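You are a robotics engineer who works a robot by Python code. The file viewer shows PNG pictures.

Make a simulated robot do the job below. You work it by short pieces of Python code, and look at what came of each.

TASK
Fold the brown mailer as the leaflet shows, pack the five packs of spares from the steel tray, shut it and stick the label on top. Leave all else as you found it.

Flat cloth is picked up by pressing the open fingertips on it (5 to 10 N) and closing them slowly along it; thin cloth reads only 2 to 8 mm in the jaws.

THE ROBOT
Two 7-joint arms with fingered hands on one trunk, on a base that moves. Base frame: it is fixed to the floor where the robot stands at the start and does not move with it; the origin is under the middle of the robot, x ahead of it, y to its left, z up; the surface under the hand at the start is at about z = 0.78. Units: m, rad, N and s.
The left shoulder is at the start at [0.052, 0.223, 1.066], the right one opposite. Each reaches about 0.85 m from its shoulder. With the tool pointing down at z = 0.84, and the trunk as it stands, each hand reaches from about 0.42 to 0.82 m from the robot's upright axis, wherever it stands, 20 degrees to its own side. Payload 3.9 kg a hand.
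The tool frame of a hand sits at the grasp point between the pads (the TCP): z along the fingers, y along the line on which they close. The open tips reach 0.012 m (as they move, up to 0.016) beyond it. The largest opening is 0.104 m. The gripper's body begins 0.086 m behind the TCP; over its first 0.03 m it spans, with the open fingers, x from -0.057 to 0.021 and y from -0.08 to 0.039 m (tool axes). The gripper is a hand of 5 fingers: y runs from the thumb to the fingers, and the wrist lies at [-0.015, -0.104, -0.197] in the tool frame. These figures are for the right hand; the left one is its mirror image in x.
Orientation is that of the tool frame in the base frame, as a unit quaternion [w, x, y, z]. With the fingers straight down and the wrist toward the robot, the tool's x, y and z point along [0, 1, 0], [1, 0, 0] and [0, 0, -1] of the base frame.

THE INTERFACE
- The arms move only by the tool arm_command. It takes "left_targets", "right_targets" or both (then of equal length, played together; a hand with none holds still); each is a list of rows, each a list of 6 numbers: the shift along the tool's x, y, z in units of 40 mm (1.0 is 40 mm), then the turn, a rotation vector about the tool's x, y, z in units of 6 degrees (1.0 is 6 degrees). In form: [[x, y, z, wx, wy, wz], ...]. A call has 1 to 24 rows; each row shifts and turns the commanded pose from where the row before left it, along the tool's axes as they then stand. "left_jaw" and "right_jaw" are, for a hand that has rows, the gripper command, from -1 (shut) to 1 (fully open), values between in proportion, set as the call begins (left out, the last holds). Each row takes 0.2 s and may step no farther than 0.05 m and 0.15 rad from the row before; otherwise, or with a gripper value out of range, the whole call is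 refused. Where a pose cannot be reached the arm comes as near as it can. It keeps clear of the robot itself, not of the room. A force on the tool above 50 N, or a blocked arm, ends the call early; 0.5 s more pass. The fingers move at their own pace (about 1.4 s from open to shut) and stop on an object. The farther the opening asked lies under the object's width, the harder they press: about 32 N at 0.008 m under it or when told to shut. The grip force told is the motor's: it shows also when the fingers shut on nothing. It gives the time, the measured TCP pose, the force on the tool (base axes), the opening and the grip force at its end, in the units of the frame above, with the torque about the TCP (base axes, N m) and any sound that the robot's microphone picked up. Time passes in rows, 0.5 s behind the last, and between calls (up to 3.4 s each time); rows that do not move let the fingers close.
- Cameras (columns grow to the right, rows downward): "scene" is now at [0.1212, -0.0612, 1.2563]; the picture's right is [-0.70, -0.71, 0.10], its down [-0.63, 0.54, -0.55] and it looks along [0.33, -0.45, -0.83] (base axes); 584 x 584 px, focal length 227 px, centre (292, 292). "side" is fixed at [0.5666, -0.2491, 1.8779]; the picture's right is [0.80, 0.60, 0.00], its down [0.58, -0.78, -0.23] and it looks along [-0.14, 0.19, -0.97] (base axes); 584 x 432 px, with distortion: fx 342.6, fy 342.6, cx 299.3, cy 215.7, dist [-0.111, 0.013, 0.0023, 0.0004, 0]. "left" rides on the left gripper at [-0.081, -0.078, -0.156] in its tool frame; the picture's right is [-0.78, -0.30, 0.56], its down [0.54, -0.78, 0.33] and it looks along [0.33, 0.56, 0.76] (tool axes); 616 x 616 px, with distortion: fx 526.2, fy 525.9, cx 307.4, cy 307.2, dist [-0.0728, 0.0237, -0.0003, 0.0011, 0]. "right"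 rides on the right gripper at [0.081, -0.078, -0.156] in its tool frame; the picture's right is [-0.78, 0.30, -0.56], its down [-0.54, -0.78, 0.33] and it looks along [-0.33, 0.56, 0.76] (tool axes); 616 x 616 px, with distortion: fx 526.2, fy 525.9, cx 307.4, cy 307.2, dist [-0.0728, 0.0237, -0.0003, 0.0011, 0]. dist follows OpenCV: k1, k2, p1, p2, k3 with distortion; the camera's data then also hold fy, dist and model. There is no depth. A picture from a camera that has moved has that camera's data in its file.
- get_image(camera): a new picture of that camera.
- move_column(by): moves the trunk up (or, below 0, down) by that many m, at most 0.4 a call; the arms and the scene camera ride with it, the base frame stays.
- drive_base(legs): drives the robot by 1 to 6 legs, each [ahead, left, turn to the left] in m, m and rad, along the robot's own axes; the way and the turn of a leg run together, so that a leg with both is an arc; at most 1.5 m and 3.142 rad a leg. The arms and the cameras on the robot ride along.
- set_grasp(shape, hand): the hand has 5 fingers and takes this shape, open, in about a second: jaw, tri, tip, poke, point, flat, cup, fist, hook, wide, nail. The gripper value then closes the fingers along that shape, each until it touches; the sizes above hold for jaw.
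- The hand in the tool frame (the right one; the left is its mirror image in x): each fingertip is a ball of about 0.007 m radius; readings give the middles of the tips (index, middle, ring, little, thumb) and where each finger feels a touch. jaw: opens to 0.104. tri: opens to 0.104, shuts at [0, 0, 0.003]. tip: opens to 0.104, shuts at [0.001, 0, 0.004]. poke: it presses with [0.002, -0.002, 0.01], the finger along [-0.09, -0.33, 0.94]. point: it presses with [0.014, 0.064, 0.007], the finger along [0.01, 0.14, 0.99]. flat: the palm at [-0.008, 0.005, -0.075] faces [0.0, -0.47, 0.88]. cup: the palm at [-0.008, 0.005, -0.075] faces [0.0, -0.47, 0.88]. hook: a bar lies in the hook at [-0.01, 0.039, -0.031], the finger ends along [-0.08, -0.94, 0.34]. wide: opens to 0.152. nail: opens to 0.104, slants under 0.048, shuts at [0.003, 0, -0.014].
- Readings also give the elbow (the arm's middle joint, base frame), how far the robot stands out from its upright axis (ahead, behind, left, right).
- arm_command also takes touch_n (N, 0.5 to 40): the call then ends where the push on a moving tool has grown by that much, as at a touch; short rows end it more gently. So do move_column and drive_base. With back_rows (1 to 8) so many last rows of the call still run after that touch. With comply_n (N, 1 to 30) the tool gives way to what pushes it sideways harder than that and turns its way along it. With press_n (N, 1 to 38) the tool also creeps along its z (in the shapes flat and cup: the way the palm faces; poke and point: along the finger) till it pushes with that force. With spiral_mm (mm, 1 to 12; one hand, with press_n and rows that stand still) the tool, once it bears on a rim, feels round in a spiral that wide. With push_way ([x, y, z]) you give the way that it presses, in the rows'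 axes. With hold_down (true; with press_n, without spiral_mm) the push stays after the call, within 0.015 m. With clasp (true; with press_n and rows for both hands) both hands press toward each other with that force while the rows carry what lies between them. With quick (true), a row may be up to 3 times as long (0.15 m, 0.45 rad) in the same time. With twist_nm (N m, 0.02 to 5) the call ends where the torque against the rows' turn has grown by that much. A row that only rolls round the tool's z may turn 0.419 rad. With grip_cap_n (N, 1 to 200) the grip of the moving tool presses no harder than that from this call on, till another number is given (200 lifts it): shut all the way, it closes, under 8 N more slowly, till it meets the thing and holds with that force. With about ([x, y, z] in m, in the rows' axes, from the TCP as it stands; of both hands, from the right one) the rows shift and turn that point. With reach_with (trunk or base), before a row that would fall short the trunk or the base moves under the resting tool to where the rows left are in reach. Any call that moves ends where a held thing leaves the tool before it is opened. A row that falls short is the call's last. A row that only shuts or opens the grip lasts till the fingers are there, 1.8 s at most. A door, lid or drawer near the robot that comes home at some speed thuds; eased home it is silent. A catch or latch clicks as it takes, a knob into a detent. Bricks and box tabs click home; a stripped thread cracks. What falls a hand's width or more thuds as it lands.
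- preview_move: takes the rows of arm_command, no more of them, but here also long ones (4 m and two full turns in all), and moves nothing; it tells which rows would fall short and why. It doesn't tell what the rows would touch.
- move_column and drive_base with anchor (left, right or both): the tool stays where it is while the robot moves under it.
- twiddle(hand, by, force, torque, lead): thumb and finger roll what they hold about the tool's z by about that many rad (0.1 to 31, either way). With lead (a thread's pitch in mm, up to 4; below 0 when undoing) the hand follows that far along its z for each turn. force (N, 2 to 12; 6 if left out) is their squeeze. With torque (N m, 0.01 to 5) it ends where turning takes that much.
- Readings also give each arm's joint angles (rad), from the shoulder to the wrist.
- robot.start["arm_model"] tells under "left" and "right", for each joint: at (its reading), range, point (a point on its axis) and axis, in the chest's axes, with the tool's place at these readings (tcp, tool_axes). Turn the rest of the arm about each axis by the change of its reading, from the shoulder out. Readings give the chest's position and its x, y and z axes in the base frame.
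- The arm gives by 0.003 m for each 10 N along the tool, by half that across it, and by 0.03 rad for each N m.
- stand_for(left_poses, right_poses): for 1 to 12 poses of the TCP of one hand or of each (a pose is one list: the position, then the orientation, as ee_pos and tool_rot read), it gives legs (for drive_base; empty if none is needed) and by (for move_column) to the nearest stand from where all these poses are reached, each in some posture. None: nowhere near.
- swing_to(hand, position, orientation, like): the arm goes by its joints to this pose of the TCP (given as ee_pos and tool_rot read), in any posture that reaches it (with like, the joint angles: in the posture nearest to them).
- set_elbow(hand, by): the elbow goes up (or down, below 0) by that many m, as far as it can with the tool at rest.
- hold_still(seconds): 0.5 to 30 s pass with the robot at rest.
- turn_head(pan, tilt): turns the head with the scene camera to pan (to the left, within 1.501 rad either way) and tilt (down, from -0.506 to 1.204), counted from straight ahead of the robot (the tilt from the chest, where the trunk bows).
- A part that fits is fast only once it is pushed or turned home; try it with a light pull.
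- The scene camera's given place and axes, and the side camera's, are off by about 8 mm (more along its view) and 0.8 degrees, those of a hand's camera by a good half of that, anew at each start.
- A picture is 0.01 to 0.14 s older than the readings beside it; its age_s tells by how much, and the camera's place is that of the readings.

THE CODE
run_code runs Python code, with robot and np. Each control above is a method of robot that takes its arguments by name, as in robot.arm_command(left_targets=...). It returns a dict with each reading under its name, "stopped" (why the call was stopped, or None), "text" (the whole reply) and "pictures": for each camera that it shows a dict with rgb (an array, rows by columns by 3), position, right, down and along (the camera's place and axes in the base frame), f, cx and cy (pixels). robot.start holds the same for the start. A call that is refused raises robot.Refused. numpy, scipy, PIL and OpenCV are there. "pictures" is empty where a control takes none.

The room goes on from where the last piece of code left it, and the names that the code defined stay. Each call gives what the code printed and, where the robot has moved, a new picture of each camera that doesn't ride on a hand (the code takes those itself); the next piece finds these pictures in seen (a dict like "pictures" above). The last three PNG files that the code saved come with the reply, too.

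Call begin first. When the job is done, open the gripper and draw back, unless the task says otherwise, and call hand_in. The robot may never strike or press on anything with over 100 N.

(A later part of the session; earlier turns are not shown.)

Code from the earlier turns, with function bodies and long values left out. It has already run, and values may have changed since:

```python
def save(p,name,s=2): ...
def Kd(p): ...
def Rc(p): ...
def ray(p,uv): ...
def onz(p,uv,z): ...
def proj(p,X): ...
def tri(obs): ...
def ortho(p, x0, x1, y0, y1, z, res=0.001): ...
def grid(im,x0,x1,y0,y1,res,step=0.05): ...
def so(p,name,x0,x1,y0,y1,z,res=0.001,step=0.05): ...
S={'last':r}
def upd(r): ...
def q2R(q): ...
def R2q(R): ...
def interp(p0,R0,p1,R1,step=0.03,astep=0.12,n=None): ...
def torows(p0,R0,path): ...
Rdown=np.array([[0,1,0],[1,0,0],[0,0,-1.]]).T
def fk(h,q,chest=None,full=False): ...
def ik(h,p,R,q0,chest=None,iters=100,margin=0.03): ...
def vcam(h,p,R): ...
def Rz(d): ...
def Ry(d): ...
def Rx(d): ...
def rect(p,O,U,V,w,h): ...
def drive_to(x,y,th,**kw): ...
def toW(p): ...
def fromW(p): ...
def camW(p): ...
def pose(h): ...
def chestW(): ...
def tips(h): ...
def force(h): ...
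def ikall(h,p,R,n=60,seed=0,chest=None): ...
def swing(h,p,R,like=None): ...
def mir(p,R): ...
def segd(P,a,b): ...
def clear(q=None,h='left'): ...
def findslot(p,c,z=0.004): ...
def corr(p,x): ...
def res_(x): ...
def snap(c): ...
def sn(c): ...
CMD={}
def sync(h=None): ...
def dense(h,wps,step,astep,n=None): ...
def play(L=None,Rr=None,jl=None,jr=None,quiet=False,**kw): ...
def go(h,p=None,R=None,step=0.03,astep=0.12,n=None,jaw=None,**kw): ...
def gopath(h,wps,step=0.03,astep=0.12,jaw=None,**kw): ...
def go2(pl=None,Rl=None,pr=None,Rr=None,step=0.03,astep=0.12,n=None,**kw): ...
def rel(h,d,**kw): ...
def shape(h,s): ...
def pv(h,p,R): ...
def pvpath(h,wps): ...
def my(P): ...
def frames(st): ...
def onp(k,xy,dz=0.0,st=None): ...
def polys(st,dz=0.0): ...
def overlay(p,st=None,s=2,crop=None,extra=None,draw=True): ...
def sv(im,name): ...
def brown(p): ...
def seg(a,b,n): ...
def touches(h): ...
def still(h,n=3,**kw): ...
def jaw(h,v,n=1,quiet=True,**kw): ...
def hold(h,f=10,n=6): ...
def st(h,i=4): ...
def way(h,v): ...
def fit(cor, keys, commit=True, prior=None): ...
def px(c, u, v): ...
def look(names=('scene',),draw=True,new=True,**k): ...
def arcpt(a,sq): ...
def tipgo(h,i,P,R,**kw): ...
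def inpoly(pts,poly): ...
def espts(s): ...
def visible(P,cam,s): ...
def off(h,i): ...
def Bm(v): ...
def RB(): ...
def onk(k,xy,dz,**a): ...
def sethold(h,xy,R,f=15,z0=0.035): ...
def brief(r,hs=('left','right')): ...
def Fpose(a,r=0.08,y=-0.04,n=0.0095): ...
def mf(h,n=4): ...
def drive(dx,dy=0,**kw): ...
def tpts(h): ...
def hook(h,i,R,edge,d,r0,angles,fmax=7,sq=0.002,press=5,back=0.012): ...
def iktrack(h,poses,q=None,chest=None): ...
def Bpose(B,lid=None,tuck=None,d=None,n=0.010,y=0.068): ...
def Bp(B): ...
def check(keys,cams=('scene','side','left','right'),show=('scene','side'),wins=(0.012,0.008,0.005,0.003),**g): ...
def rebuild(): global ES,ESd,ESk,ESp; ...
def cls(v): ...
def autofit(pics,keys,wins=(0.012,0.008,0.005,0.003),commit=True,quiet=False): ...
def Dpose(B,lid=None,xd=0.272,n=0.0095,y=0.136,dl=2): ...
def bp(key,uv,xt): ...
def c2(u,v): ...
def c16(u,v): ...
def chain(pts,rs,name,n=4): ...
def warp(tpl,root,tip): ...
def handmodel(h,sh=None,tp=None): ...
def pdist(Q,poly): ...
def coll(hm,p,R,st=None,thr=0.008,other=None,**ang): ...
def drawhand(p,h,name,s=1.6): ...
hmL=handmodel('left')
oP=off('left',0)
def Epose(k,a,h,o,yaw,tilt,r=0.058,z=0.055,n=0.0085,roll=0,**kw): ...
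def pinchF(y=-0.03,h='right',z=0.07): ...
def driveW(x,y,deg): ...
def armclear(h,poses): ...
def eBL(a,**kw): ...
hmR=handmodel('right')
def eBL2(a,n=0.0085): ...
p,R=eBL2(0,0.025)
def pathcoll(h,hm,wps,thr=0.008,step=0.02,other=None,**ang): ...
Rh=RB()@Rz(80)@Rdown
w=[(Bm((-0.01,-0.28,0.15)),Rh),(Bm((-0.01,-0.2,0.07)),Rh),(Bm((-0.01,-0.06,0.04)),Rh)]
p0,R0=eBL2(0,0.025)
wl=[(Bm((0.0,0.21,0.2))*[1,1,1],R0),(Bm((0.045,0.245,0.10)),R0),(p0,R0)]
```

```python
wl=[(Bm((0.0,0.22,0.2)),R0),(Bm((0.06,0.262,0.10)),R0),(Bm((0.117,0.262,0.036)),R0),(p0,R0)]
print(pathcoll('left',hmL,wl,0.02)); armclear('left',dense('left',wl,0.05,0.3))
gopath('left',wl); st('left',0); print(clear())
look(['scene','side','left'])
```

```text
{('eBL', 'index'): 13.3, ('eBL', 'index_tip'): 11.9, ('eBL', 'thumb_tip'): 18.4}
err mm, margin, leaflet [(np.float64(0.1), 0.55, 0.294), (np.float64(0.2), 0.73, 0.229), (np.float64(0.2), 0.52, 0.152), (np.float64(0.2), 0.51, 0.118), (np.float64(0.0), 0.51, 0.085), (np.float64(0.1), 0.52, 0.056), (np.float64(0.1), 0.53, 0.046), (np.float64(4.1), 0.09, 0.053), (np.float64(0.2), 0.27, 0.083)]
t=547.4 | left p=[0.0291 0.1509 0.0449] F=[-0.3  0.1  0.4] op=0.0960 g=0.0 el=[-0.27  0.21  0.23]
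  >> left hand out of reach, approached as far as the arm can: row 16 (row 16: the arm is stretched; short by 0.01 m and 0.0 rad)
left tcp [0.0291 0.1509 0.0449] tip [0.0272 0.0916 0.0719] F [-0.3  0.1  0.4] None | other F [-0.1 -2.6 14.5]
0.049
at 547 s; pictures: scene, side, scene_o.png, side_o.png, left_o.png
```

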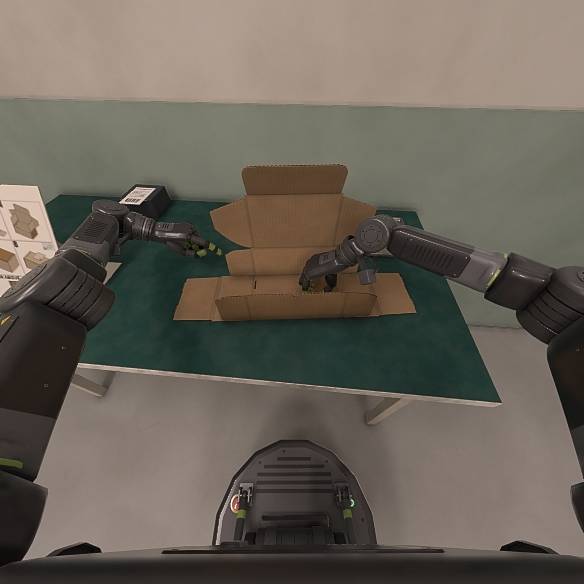

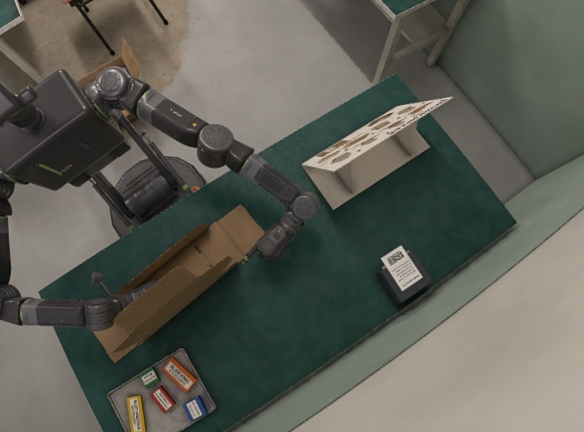

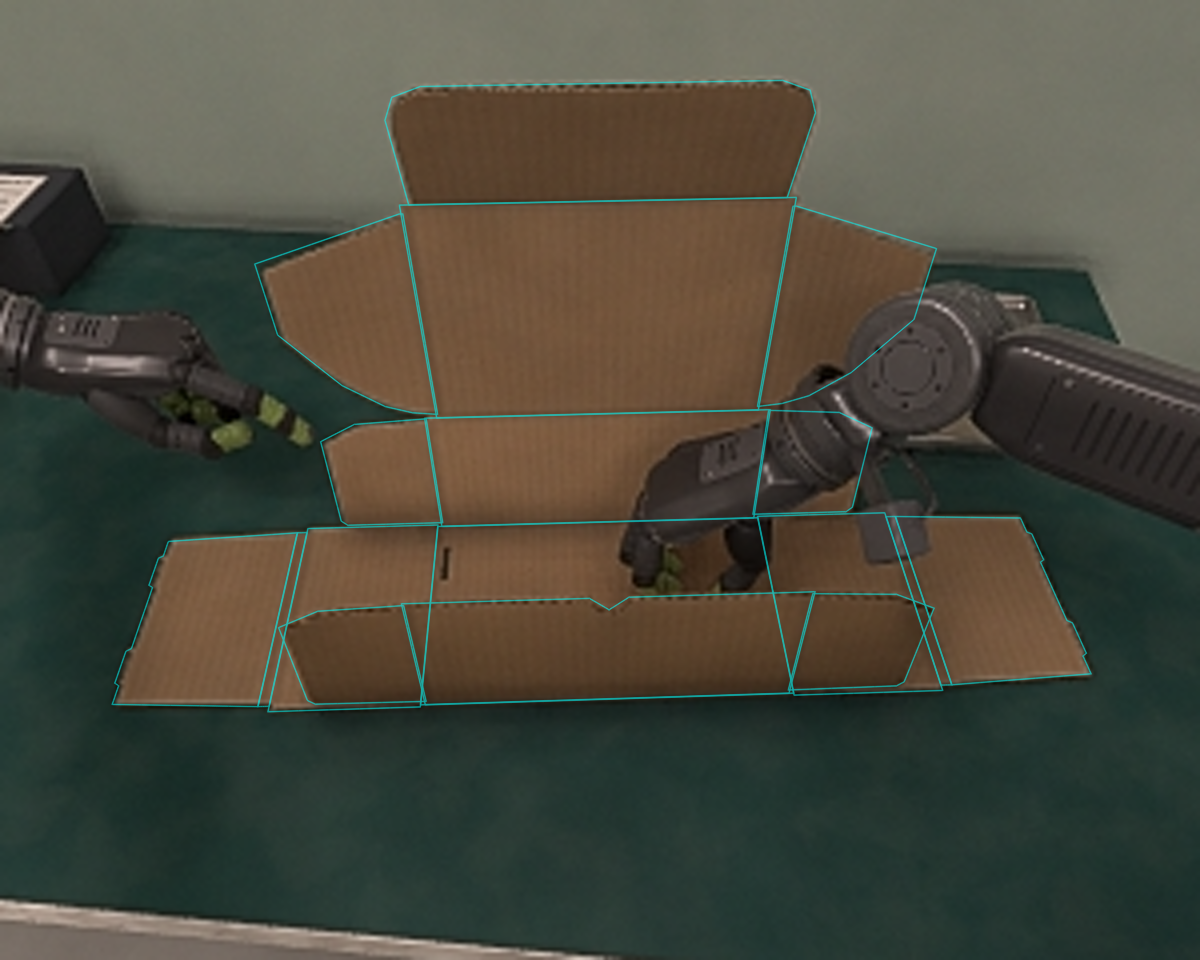

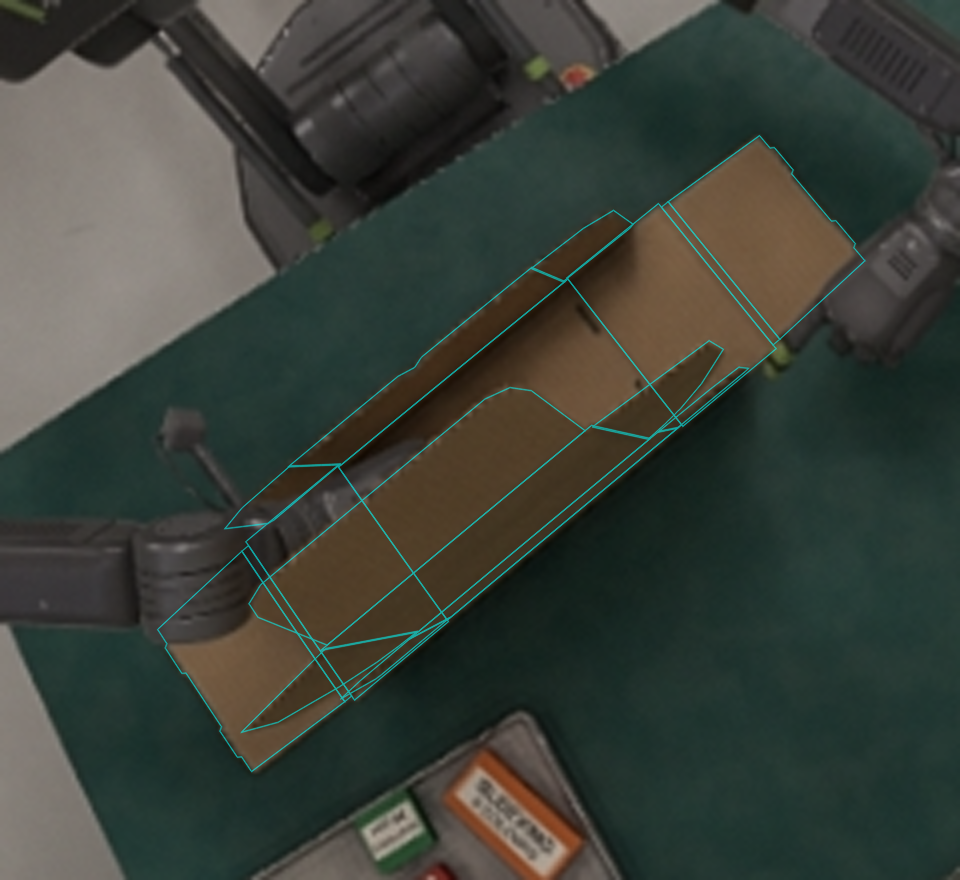

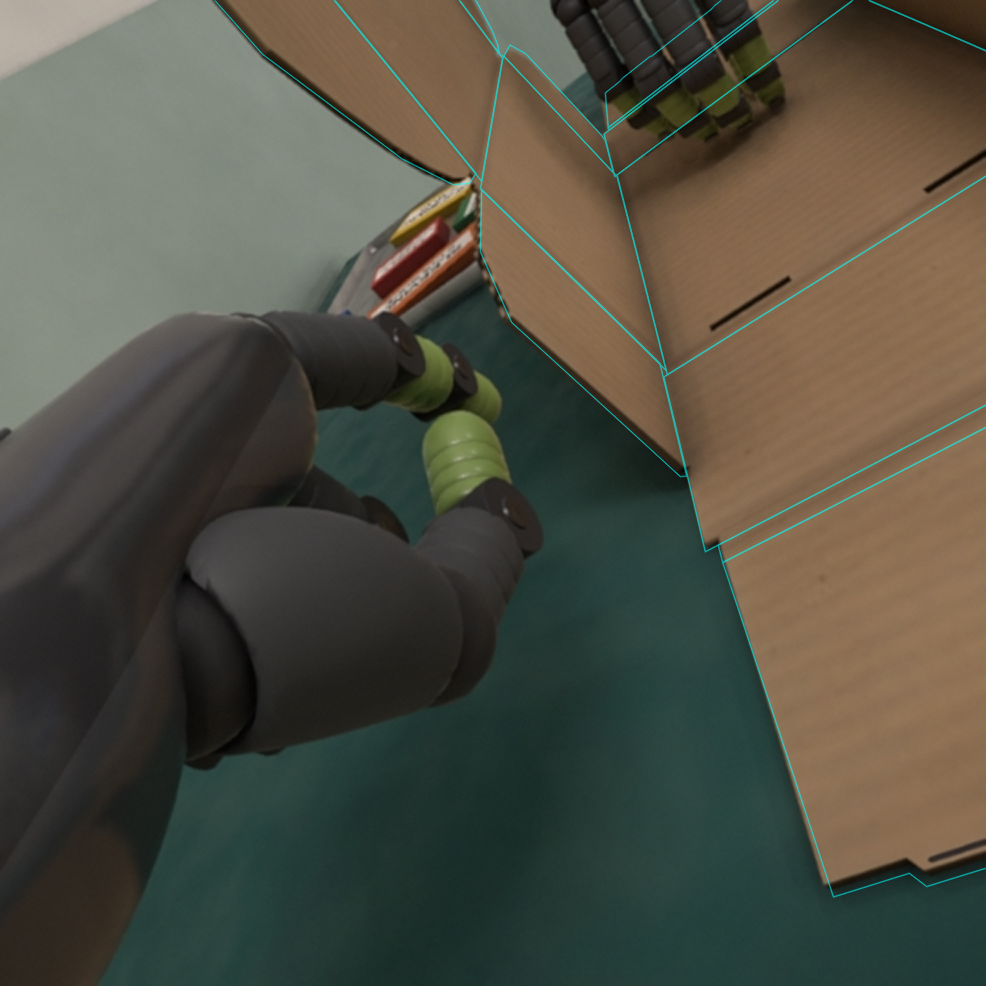

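```python
go('left',*eBL2(0,0.019),step=0.015); st('left',0)
go('left',*eBL2(0,0.010),step=0.005,quiet=True); st('left',0)
prev=0
for a in (15,30,45,60):
    gopath('left',[eBL2(b) for b in np.linspace(prev,a,4)[1:]],quiet=True); prev=a; print(a,end=' '); st('left',0)
check(['x','y','yaw','B','lid','eBL'],show=('scene','left'),eBL=60,B=89)
```

```text
t=548.6 | left p=[0.0299 0.1219 0.0324] F=[ 0.2  0.9 -0.2] op=0.0960 g=0.0 el=[-0.29  0.24  0.21]
left tcp [0.0299 0.1219 0.0324] tip [0.0288 0.0624 0.0591] F [ 0.2  0.9 -0.2] None | other F [-0.5 -3.4 14.1]
left tcp [0.0185 0.1201 0.0328] tip [0.0177 0.0613 0.0593] F [-0.8  0.7  0.3] left_touch: [[-0.0208, 0.0602, -0.0219], -, -, -, -] | other F [ 0.5 -3.3 14.6]
15 left tcp [-0.0127  0.1172  0.0354] tip [-0.0038  0.0594  0.0607] F [0.4 0.1 0.4] left_touch: [[-0.0215, 0.0589, -0.0175], -, -, -, -] | other F [ 0.2 -5.  13.9]
30 left tcp [-0.0383  0.1112  0.0363] tip [-0.0168  0.0561  0.0593] F [3.8 3.  1.9] left_touch: [[-0.0185, 0.0584, -0.0167], -, -, -, -] | other F [ 0.4 -2.1 13.9]
45 left tcp [-0.0613  0.0987  0.0421] tip [-0.0301  0.0478  0.064 ] F [4.6 3.9 1.1] left_touch: [[-0.019, 0.061, -0.0005], -, -, -, -] | other F [-1.6 -0.5 14.1]
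60 left tcp [-0.0821  0.0805  0.0412] tip [-0.0438  0.0324  0.0597] F [0.8 2.1 0.8] left_touch: [[-0.0211, 0.0675, 0.0026], -, -, -, -] | other F [-0.5 -0.5 13.8]
{'x': -0.0548, 'y': -0.124, 'yaw': 8.1, 'B': 93.0, 'lid': 6.2, 'eBL': 54.9} {'B': 69, 'lid': 58, 'eBL': 52} [[0.0, -0.3, -1.1], [0.2, 0.6, -0.2], [0.0, 0.0, 0.4], [-0.3, -0.3, -0.0]]
at 554 s; pictures: scene, side, scene_o.png, left_o.png
```

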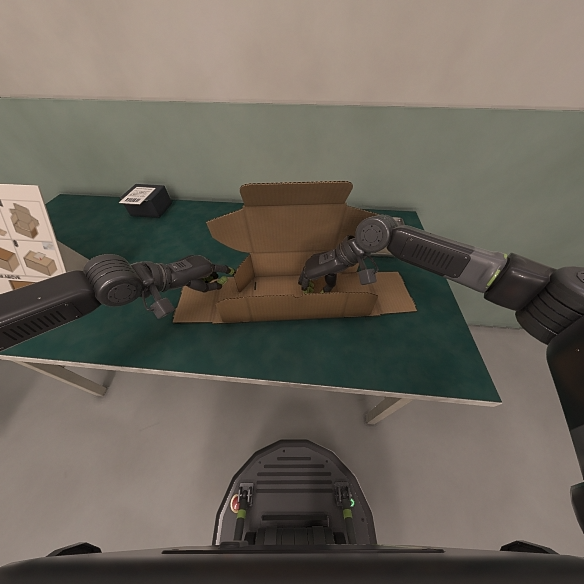

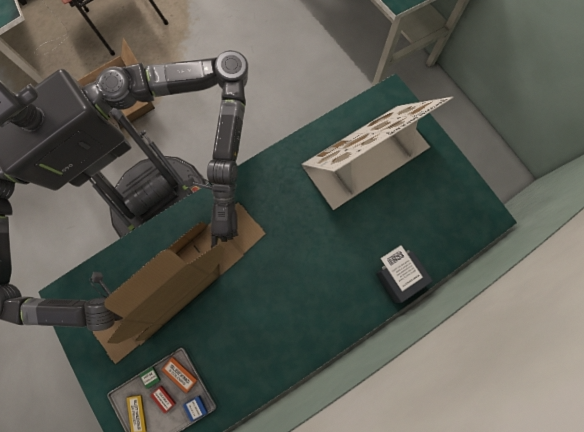

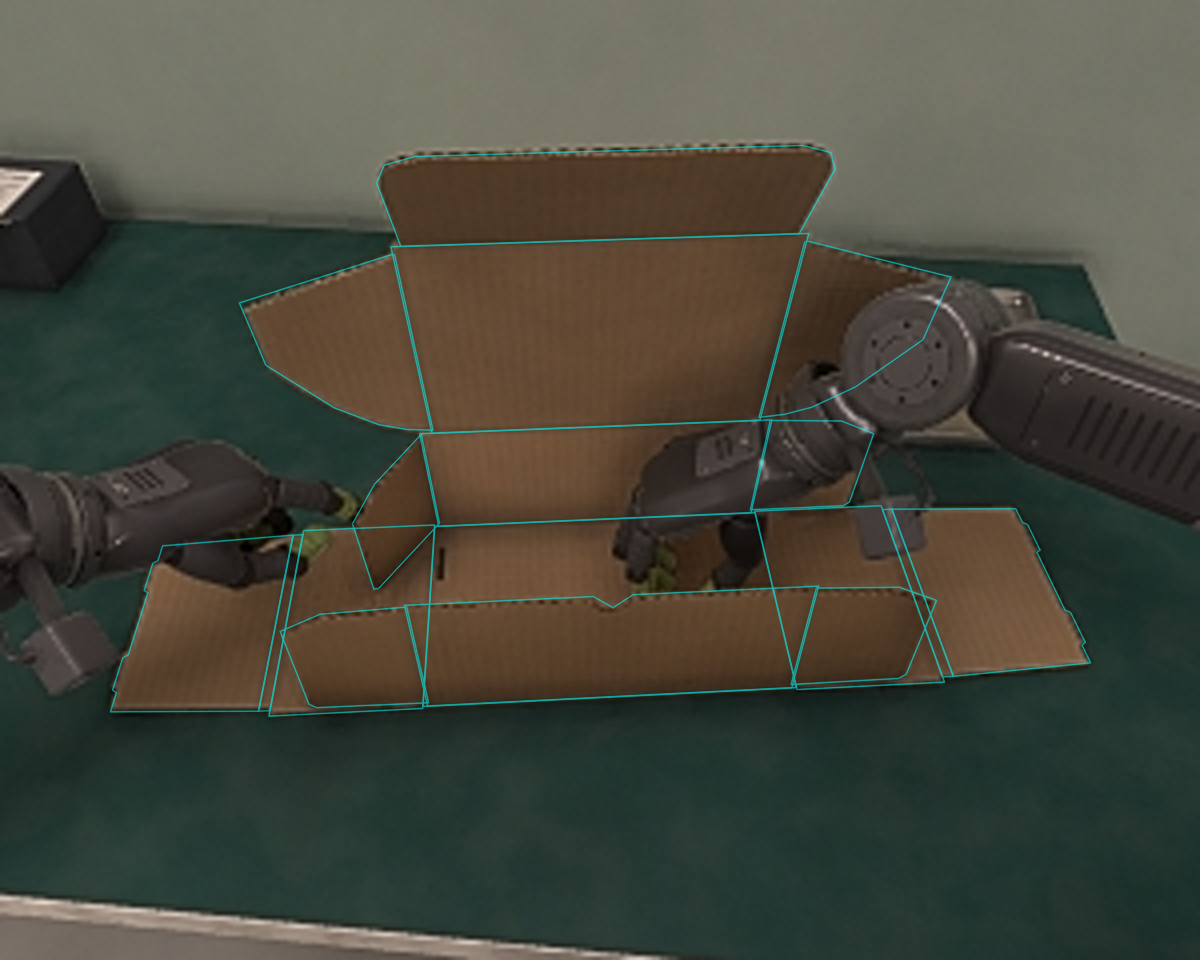

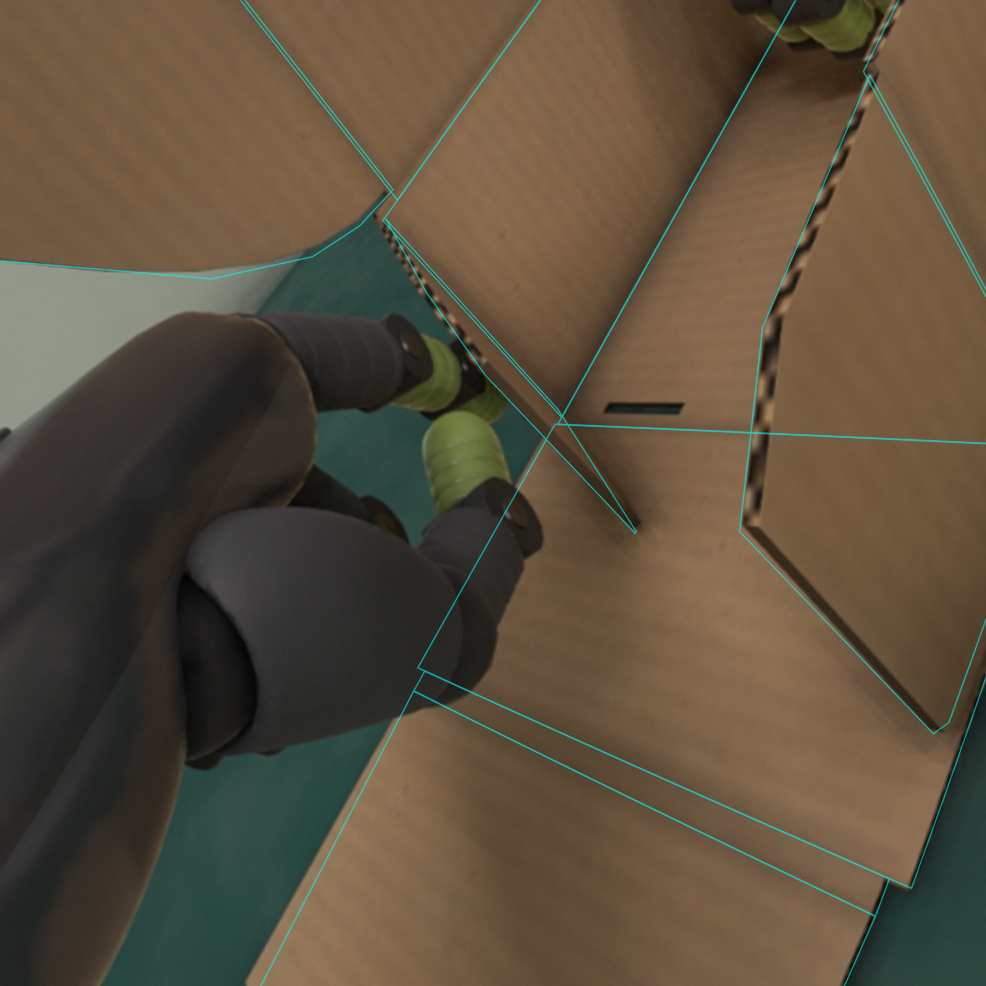

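```python
def eBL3(a,n=0.0085):
    return Epose('eBL',a,'left',oP,np.interp(a,[0,50,90,130],[-85,-50,-25,-15]),np.interp(a,[0,50,90,130],[-25,-20,-8,0]),z=0.060,n=n,B=np.interp(a,[50,90,130],[92.5,91.5,89]))
prev=55
for a in (70,85,100,115,130):
    gopath('left',[eBL3(b) for b in np.linspace(prev,a,4)[1:]],quiet=True); prev=a; print(a,end=' '); st('left',0)
check(['x','y','yaw','B','lid','eBL','eFL'],show=('scene','left'),eBL=127,B=89)
```

```text
70 left tcp [-0.1003  0.0649  0.041 ] tip [-0.0545  0.0236  0.0562] F [1.9 1.6 1.2] left_touch: [[-0.0192, 0.0668, 0.0031], -, -, -, -] | other F [-1.1  0.7 13.9]
85 left tcp [-0.1105  0.0395  0.0462] tip [-0.0577  0.0057  0.0564] F [-1.7  0.6  0.2] left_touch: [[-0.0194, 0.0663, 0.0033], -, -, -, -] | other F [ 1.1 -0.6 12.9]
100 left tcp [-0.1143  0.0185  0.0497] tip [-0.0568 -0.0087  0.0569] F [ 0.2  0.8 -0.2] left_touch: [[-0.0182, 0.0697, 0.0008], -, -, -, -] | other F [-0.2 -0.8 14.1]
115 left tcp [-0.1077  0.001   0.0553] tip [-0.0497 -0.0238  0.057 ] F [-0.9  1.3  0.2] left_touch: [[-0.019, 0.0672, -0.0017], -, -, -, -] | other F [ 0.1  0.3 14.5]
130 left tcp [-0.1037 -0.0146  0.0603] tip [-0.0431 -0.0359  0.0606] F [-1.1 -0.1  0.5] left_touch: [[-0.019, 0.0691, -0.0023], -, -, -, -] | other F [ 0.2  0.2 14.7]
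{'x': -0.0553, 'y': -0.1238, 'yaw': 8.1, 'B': 83.3, 'lid': 9.1, 'eBL': 124.6, 'eFL': -1.8} {'B': 21, 'lid': 31, 'eBL': 46, 'eFL': 26} [[0.2, 0.2, -0.5], [0.5, 0.4, -0.2], [-0.2, 0.1, -0.0], [-0.5, -0.7, -1.0]]
at 561 s; pictures: scene, side, scene_o.png, left_o.png
```

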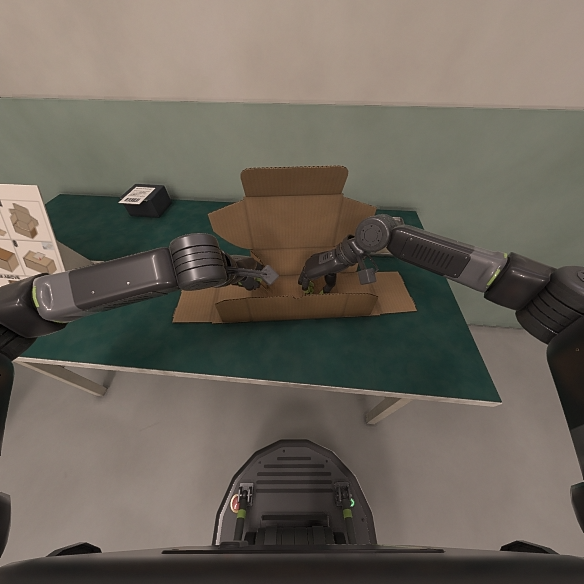

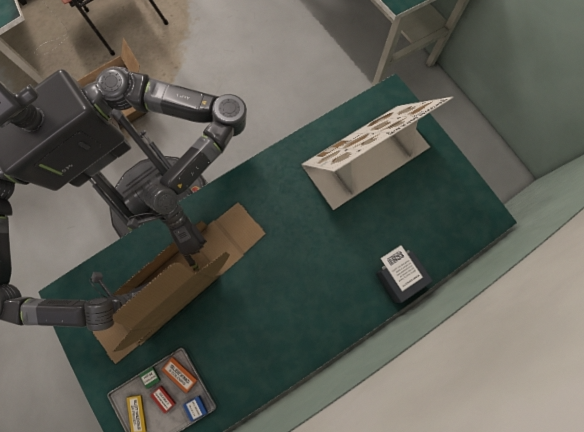

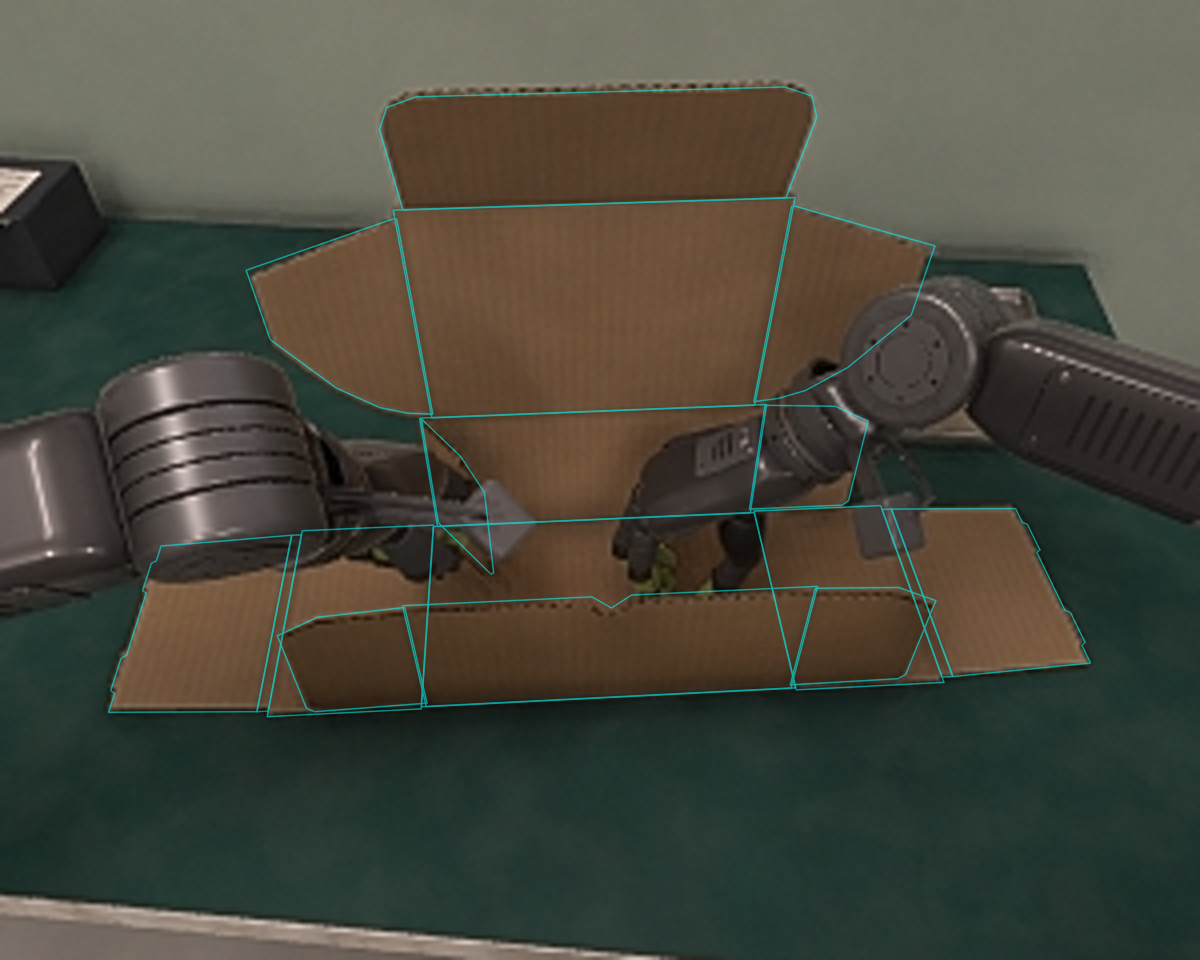

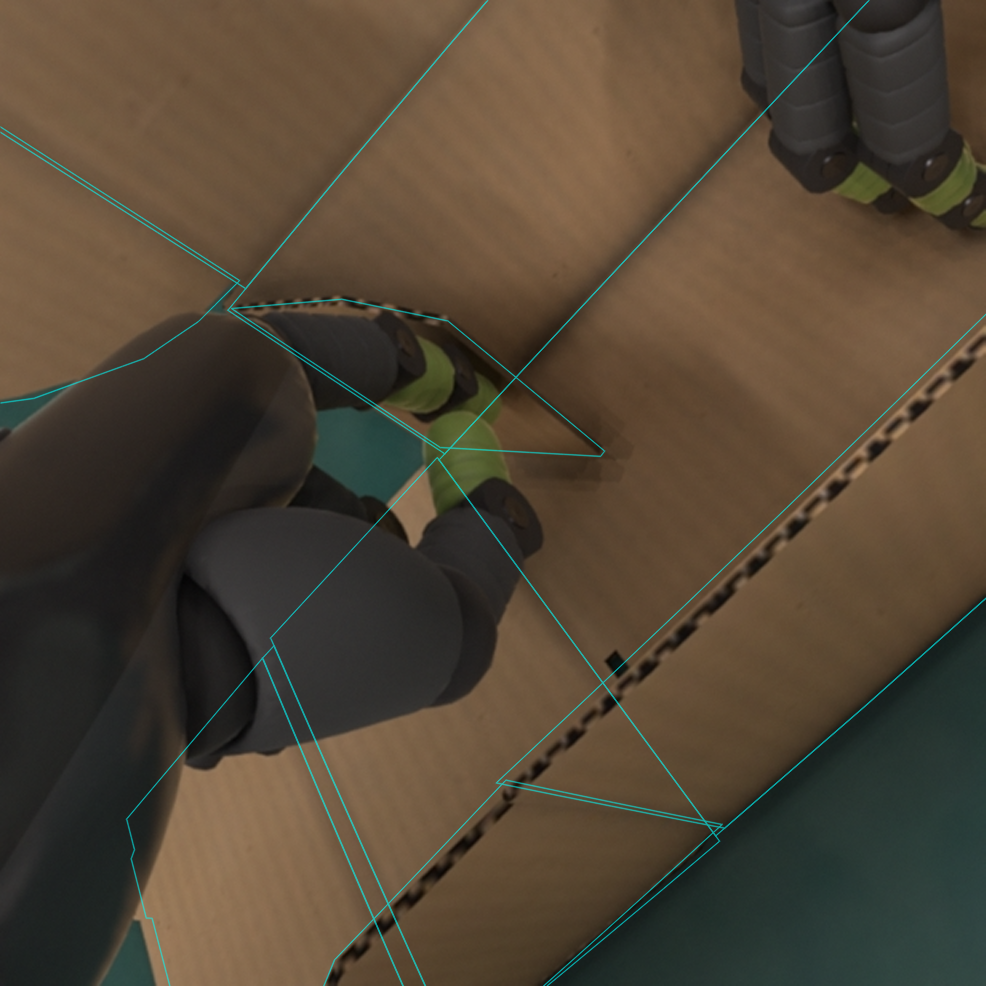

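```python
prev=130
for a in (100,85,70):
    gopath('left',[eBL3(b) for b in np.linspace(prev,a,4)[1:]],quiet=True); prev=a; print(a,end=' '); st('left',0)
check(['x','y','yaw','B','lid','eBL','eFL','F'],show=('scene','left'),eBL=84,B=85)
```

```text
100 left tcp [-0.1138  0.0195  0.0509] tip [-0.057  -0.0096  0.0579] F [0.5 0.4 0.7] None | other F [-1.2  0.7 13. ]
85 left tcp [-0.1117  0.0406  0.0462] tip [-0.0591  0.0064  0.0566] F [-0.3  0.1  0.1] None | other F [ 1.  -0.2 14.5]
70 left tcp [-0.1025  0.0631  0.0397] tip [-0.057   0.0213  0.0549] F [-0.5 -0.2  0.4] None | other F [ 1.   0.8 13. ]
{'x': -0.0546, 'y': -0.1237, 'yaw': 8.3, 'B': 83.9, 'lid': 7.5, 'eBL': 83.2, 'eFL': -1.2, 'F': 90.1} {'B': 62, 'lid': 45, 'eBL': 64, 'eFL': 31, 'F': 89} [[-0.0, -0.3, -1.1], [-0.4, 0.6, 0.2], [0.2, 0.0, 0.4], [0.2, -0.3, -0.2]]
at 564 s; pictures: scene, side, scene_o.png, left_o.png
```

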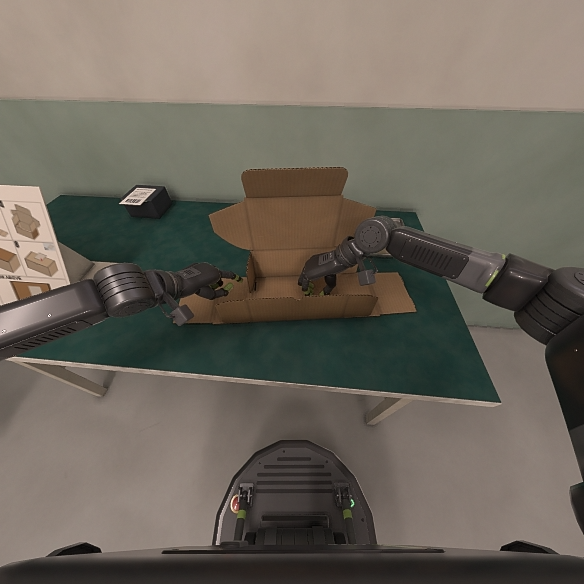

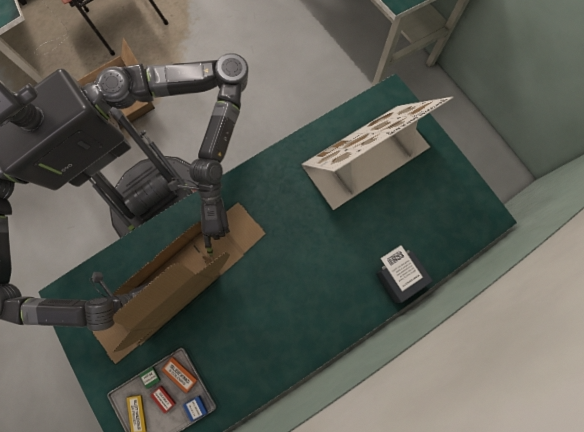

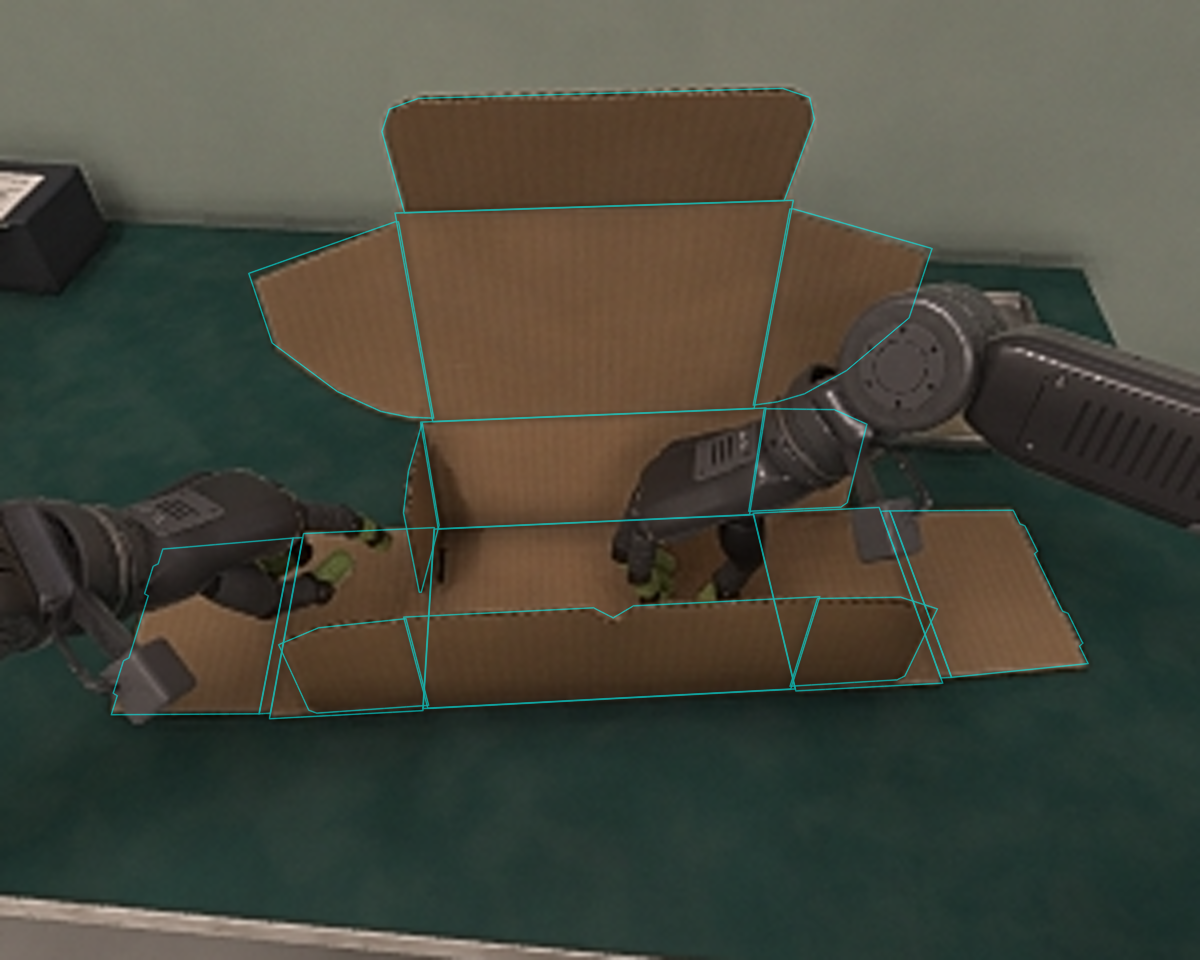

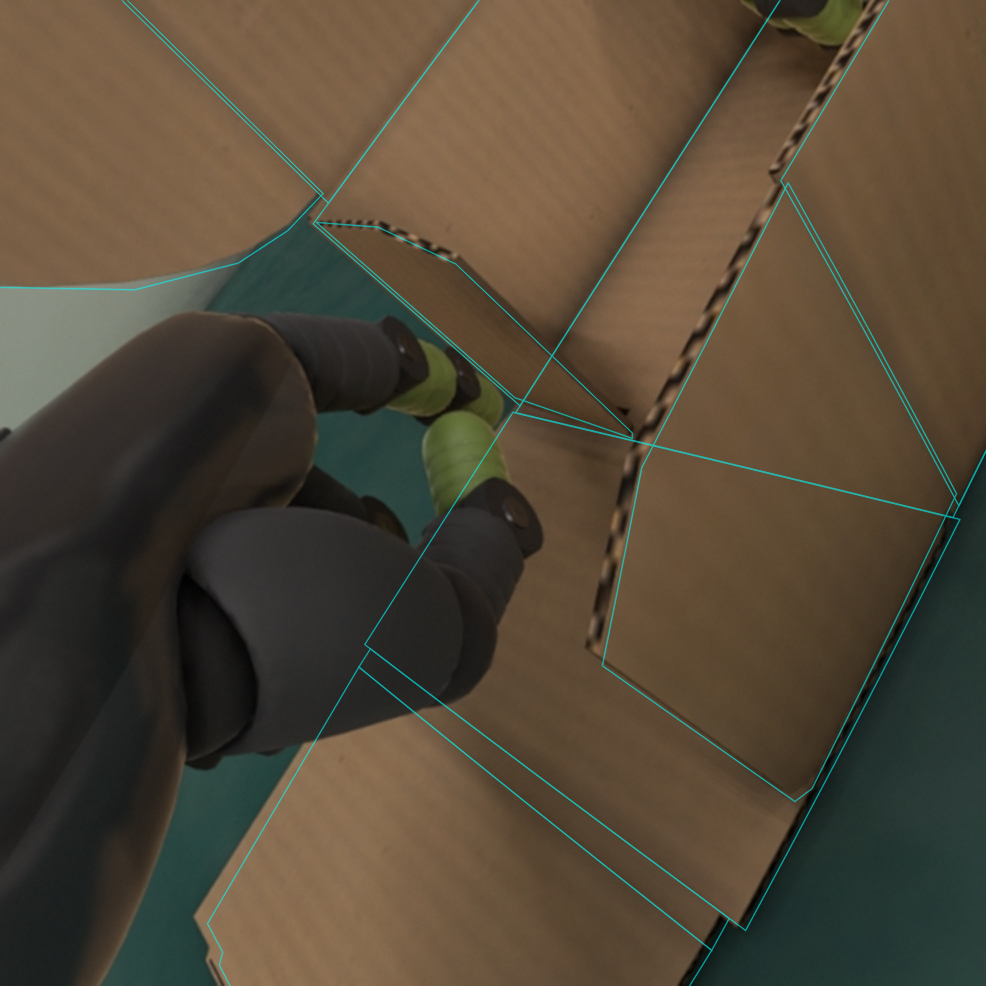

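```python
def mind(c,skip=()):
    v=[d for k,n,d in c if (k,n) not in skip and not (k=='LEAFLET' and d>25) and not(k.startswith('OTHER') and d>15)]
    return min(v) if v else 99
pr,Rr_=pose('right'); hmR=handmodel('right')
for a,F in ((0,90),(30,92),(60,92),(90,91),(110,89),(130,85)):
    o=[]
    for yaw in (0,-20,-40,-60,-80,-100):
        for tilt in (0,-15,-30):
            p,R=Epose('eFL',a,'left',oP,yaw,tilt,z=0.06,F=F)
            c=coll(hmL,p,R,thr=0.02,other=(hmR,pr,Rr_),eFL=a,F=F)
            sh=[d for k,n,d in c if (k,n)==('eFL','index')][0]
            o.append((yaw,tilt,round(float(mind(c,[('eFL','index'),('eFL','index_tip')]))),round(sh)))
    print(a,o)
```

```text
0 [(0, 0, 99, 0), (0, -15, 99, 1), (0, -30, 99, 2), (-20, 0, 99, 0), (-20, -15, 99, 1), (-20, -30, 99, 2), (-40, 0, 99, 0), (-40, -15, 99, 1), (-40, -30, 99, 1), (-60, 0, 99, -1), (-60, -15, 99, 0), (-60, -30, 99, 1), (-80, 0, 15, -2), (-80, -15, 18, -1), (-80, -30, 99, 0), (-100, 0, 10, -3), (-100, -15, 13, -4), (-100, -30, 15, -4)]
30 [(0, 0, 99, 0), (0, -15, 99, 1), (0, -30, 99, 2), (-20, 0, 99, 0), (-20, -15, 99, 1), (-20, -30, 99, 2), (-40, 0, 99, 0), (-40, -15, 99, 1), (-40, -30, 99, 2), (-60, 0, 99, 0), (-60, -15, 99, 1), (-60, -30, 99, 2), (-80, 0, 99, 0), (-80, -15, 99, 1), (-80, -30, 99, 1), (-100, 0, 18, 0), (-100, -15, 99, 0), (-100, -30, 99, 0)]
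60 [(0, 0, 11, 0), (0, -15, 13, 1), (0, -30, 15, 1), (-20, 0, 20, 0), (-20, -15, 99, 1), (-20, -30, 99, 2), (-40, 0, 99, 0), (-40, -15, 99, 1), (-40, -30, 99, 2), (-60, 0, 99, 0), (-60, -15, 99, 1), (-60, -30, 99, 2), (-80, 0, 99, 0), (-80, -15, 99, 1), (-80, -30, 99, 2), (-100, 0, 99, 0), (-100, -15, 99, 1), (-100, -30, 99, 1)]
90 [(0, 0, -6, 0), (0, -15, -6, 0), (0, -30, -6, 0), (-20, 0, 5, 0), (-20, -15, 7, 0), (-20, -30, 8, 1), (-40, 0, 15, 0), (-40, -15, 19, 1), (-40, -30, 19, 1), (-60, 0, 19, 0), (-60, -15, 19, 1), (-60, -30, 19, 2), (-80, 0, 19, 0), (-80, -15, 19, 1), (-80, -30, 19, 2), (-100, 0, 16, 0), (-100, -15, 17, 1), (-100, -30, 18, 2)]
110 [(0, 0, -9, -1), (0, -15, -10, -4), (0, -30, -9, -8), (-20, 0, -5, 0), (-20, -15, -6, 0), (-20, -30, -6, 0), (-40, 0, 5, 0), (-40, -15, 7, 0), (-40, -30, 8, 1), (-60, 0, 15, 0), (-60, -15, 19, 1), (-60, -30, 99, 1), (-80, 0, 99, 0), (-80, -15, 99, 1), (-80, -30, 99, 2), (-100, 0, 8, 0), (-100, -15, 12, 1), (-100, -30, 16, 2)]
130 [(0, 0, -9, -1), (0, -15, -10, -7), (0, -30, -10, -9), (-20, 0, -7, 0), (-20, -15, -9, -2), (-20, -30, -9, -6), (-40, 0, -4, 0), (-40, -15, -4, 0), (-40, -30, -6, 0), (-60, 0, 7, 0), (-60, -15, 8, 1), (-60, -30, 8, 1), (-80, 0, 13, 0), (-80, -15, 14, 1), (-80, -30, 17, 1), (-100, 0, 3, 0), (-100, -15, -4, 1), (-100, -30, 0, 2)]
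at 564 s; pictures: none, as the robot has not moved
```

```python
def eFLp(a,n=0.0085,h='left',k='eFL',o=None):
    sg=1 if h=='left' else -1
    return Epose(k,a,h,oP if o is None else o,sg*np.interp(a,[0,60,90,130],[-40,-55,-65,-78]),-15,z=0.06,n=n,F=np.interp(a,[0,20,90,130],[90,92.5,91.5,85]))
p0,R0=eFLp(0,0.02)
pc,Rc=CMD['left']
wl=[(pc+RB()@[0,0.02,0.07],Rc),(p0+[0,0,0.07],R0),(p0,R0)]
pc_=pathcoll('left',hmL,wl,0.02); print(pc_); armclear('left',dense('left',wl,0.05,0.3)+[eFLp(a) for a in (0,30,60,90,130)])
if min(pc_.values())>4:
    gopath('left',wl); st('left',0)
    go('left',*eFLp(0,0.010),step=0.005,quiet=True); st('left',0)
    prev=0
    for a in (15,30,45,60):
        gopath('left',[eFLp(b) for b in np.linspace(prev,a,4)[1:]],quiet=True); prev=a; print(a,end=' '); st('left',0)
    check(['x','y','yaw','F','eFL'],show=('scene','left'),eFL=57,F=92)
```

```text
{('eBL', 'index'): 17.2, ('eBL', 'index_tip'): 16.6, ('eFL', 'index'): 11.0, ('eFL', 'index_tip'): 10.4}
err mm, margin, leaflet [(np.float64(0.3), 0.41, 0.26), (np.float64(0.2), 0.4, 0.261), (np.float64(0.1), 0.27, 0.273), (np.float64(0.1), 0.14, 0.286), (np.float64(2.9), 0.03, 0.297), (np.float64(0.1), 0.03, 0.289), (np.float64(0.2), 0.06, 0.279), (np.float64(0.1), 0.1, 0.274), (np.float64(0.2), 0.29, 0.246), (np.float64(0.1), 0.46, 0.227), (np.float64(0.2), 0.63, 0.21), (np.float64(0.0), 0.74, 0.211)]
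t=566.8 | left p=[-0.219   0.0773  0.0408] F=[-0.9  1.1 -0.5] op=0.0002 g=0.0 el=[-0.54  0.39  0.27]
left tcp [-0.219   0.0773  0.0408] tip [-0.1758  0.0335  0.0572] F [-0.9  1.1 -0.5] None | other F [ 0.4 -0.6 13.6]
left tcp [-0.2115  0.0781  0.0413] tip [-0.1683  0.0344  0.0577] F [ 0.1 -0.7 -0.3] None | other F [ 0.3 -0.3 11.9]
15 left tcp [-0.1909  0.0826  0.0413] tip [-0.1502  0.0365  0.0577] F [-1.1  0.2 -0.4] left_touch: [[-0.0109, 0.0685, 0.0062], -, -, -, -] | other F [ 1.4 -1.1 13.5]
30 left tcp [-0.1715  0.0864  0.042 ] tip [-0.1349  0.039   0.0585] F [-3.4  1.8  1.9] left_touch: [[-0.01, 0.067, 0.0073], -, -, -, -] | other F [ 2.3 -0.6 14.9]
45 left tcp [-0.1574  0.0839  0.0427] tip [-0.1272  0.0362  0.0561] F [-11.4   5.9   5.6] left_touch: [[-0.0111, 0.0617, 0.0082], -, -, -, -] | other F [ 3.1  0.2 13.8]
60 left tcp [-0.142   0.0763  0.0431] tip [-0.1111  0.0235  0.0609] F [-11.2   7.9   5.6] left_touch: [[-0.011, 0.0688, 0.0045], -, -, -, -] | other F [ 7.2 -2.  14.6]
Traceback (most recent call last):
  File "code83", line 14, in <module>
    check(['x','y','yaw','F','eFL'],show=('scene','left'),eFL=57,F=92)
    ~~~~~^^^^^^^^^^^^^^^^^^^^^^^^^^^^^^^^^^^^^^^^^^^^^^^^^^^^^^^^^^^^^
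  File "code55", line 37, in check
    for c in set(cams)|set(show): S[c]=snap(c)
                                       ~~~~^^^
  File "code26", line 3, in snap
    def snap(c): return corr(camW(robot.get_image(camera=c)['pictures'][c]),CC[c])
                        ~~~~^^^^^^^^^^^^^^^^^^^^^^^^^^^^^^^^^^^^^^^^^^^^^^^^^^^^^^
  File "code24", line 23, in corr
    q=dict(p); R=Rc(p); q['position']=np.array(p['position'])+R@x[:3]; R=R@Rot.from_rotvec(x[3:6]).as_matrix()
                 ~~^^^
TypeError: 'numpy.ndarray' object is not callable
at 572 s; pictures: scene, side
```

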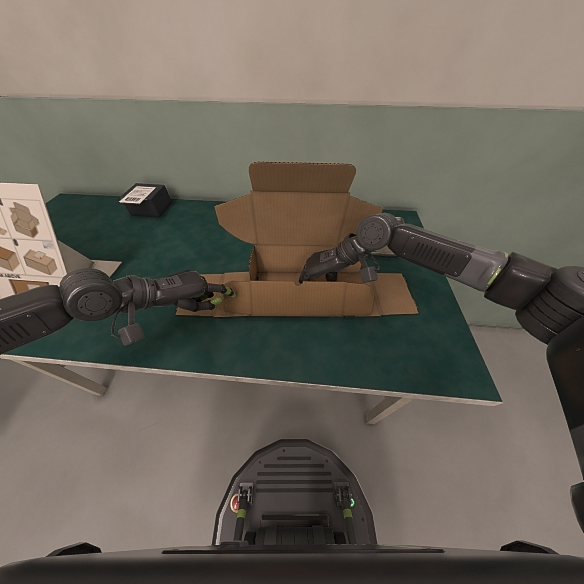

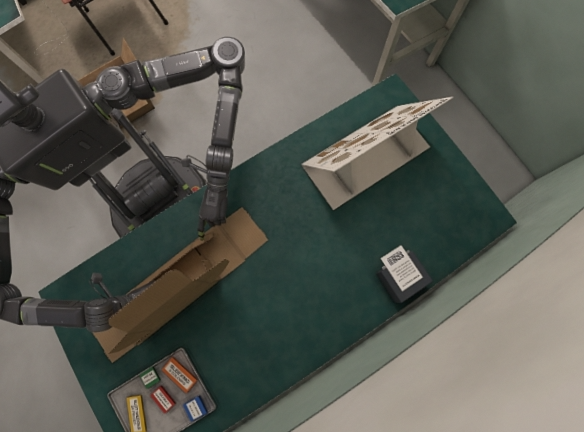

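```python
def Rc(p): return np.column_stack([p['right'],p['down'],p['along']])
for c in ('scene','side','left','right'): S[c]=snap(c)
look(['scene','side','left'],new=False)
```

```text
at 572 s; pictures: scene_o.png, side_o.png, left_o.png
```

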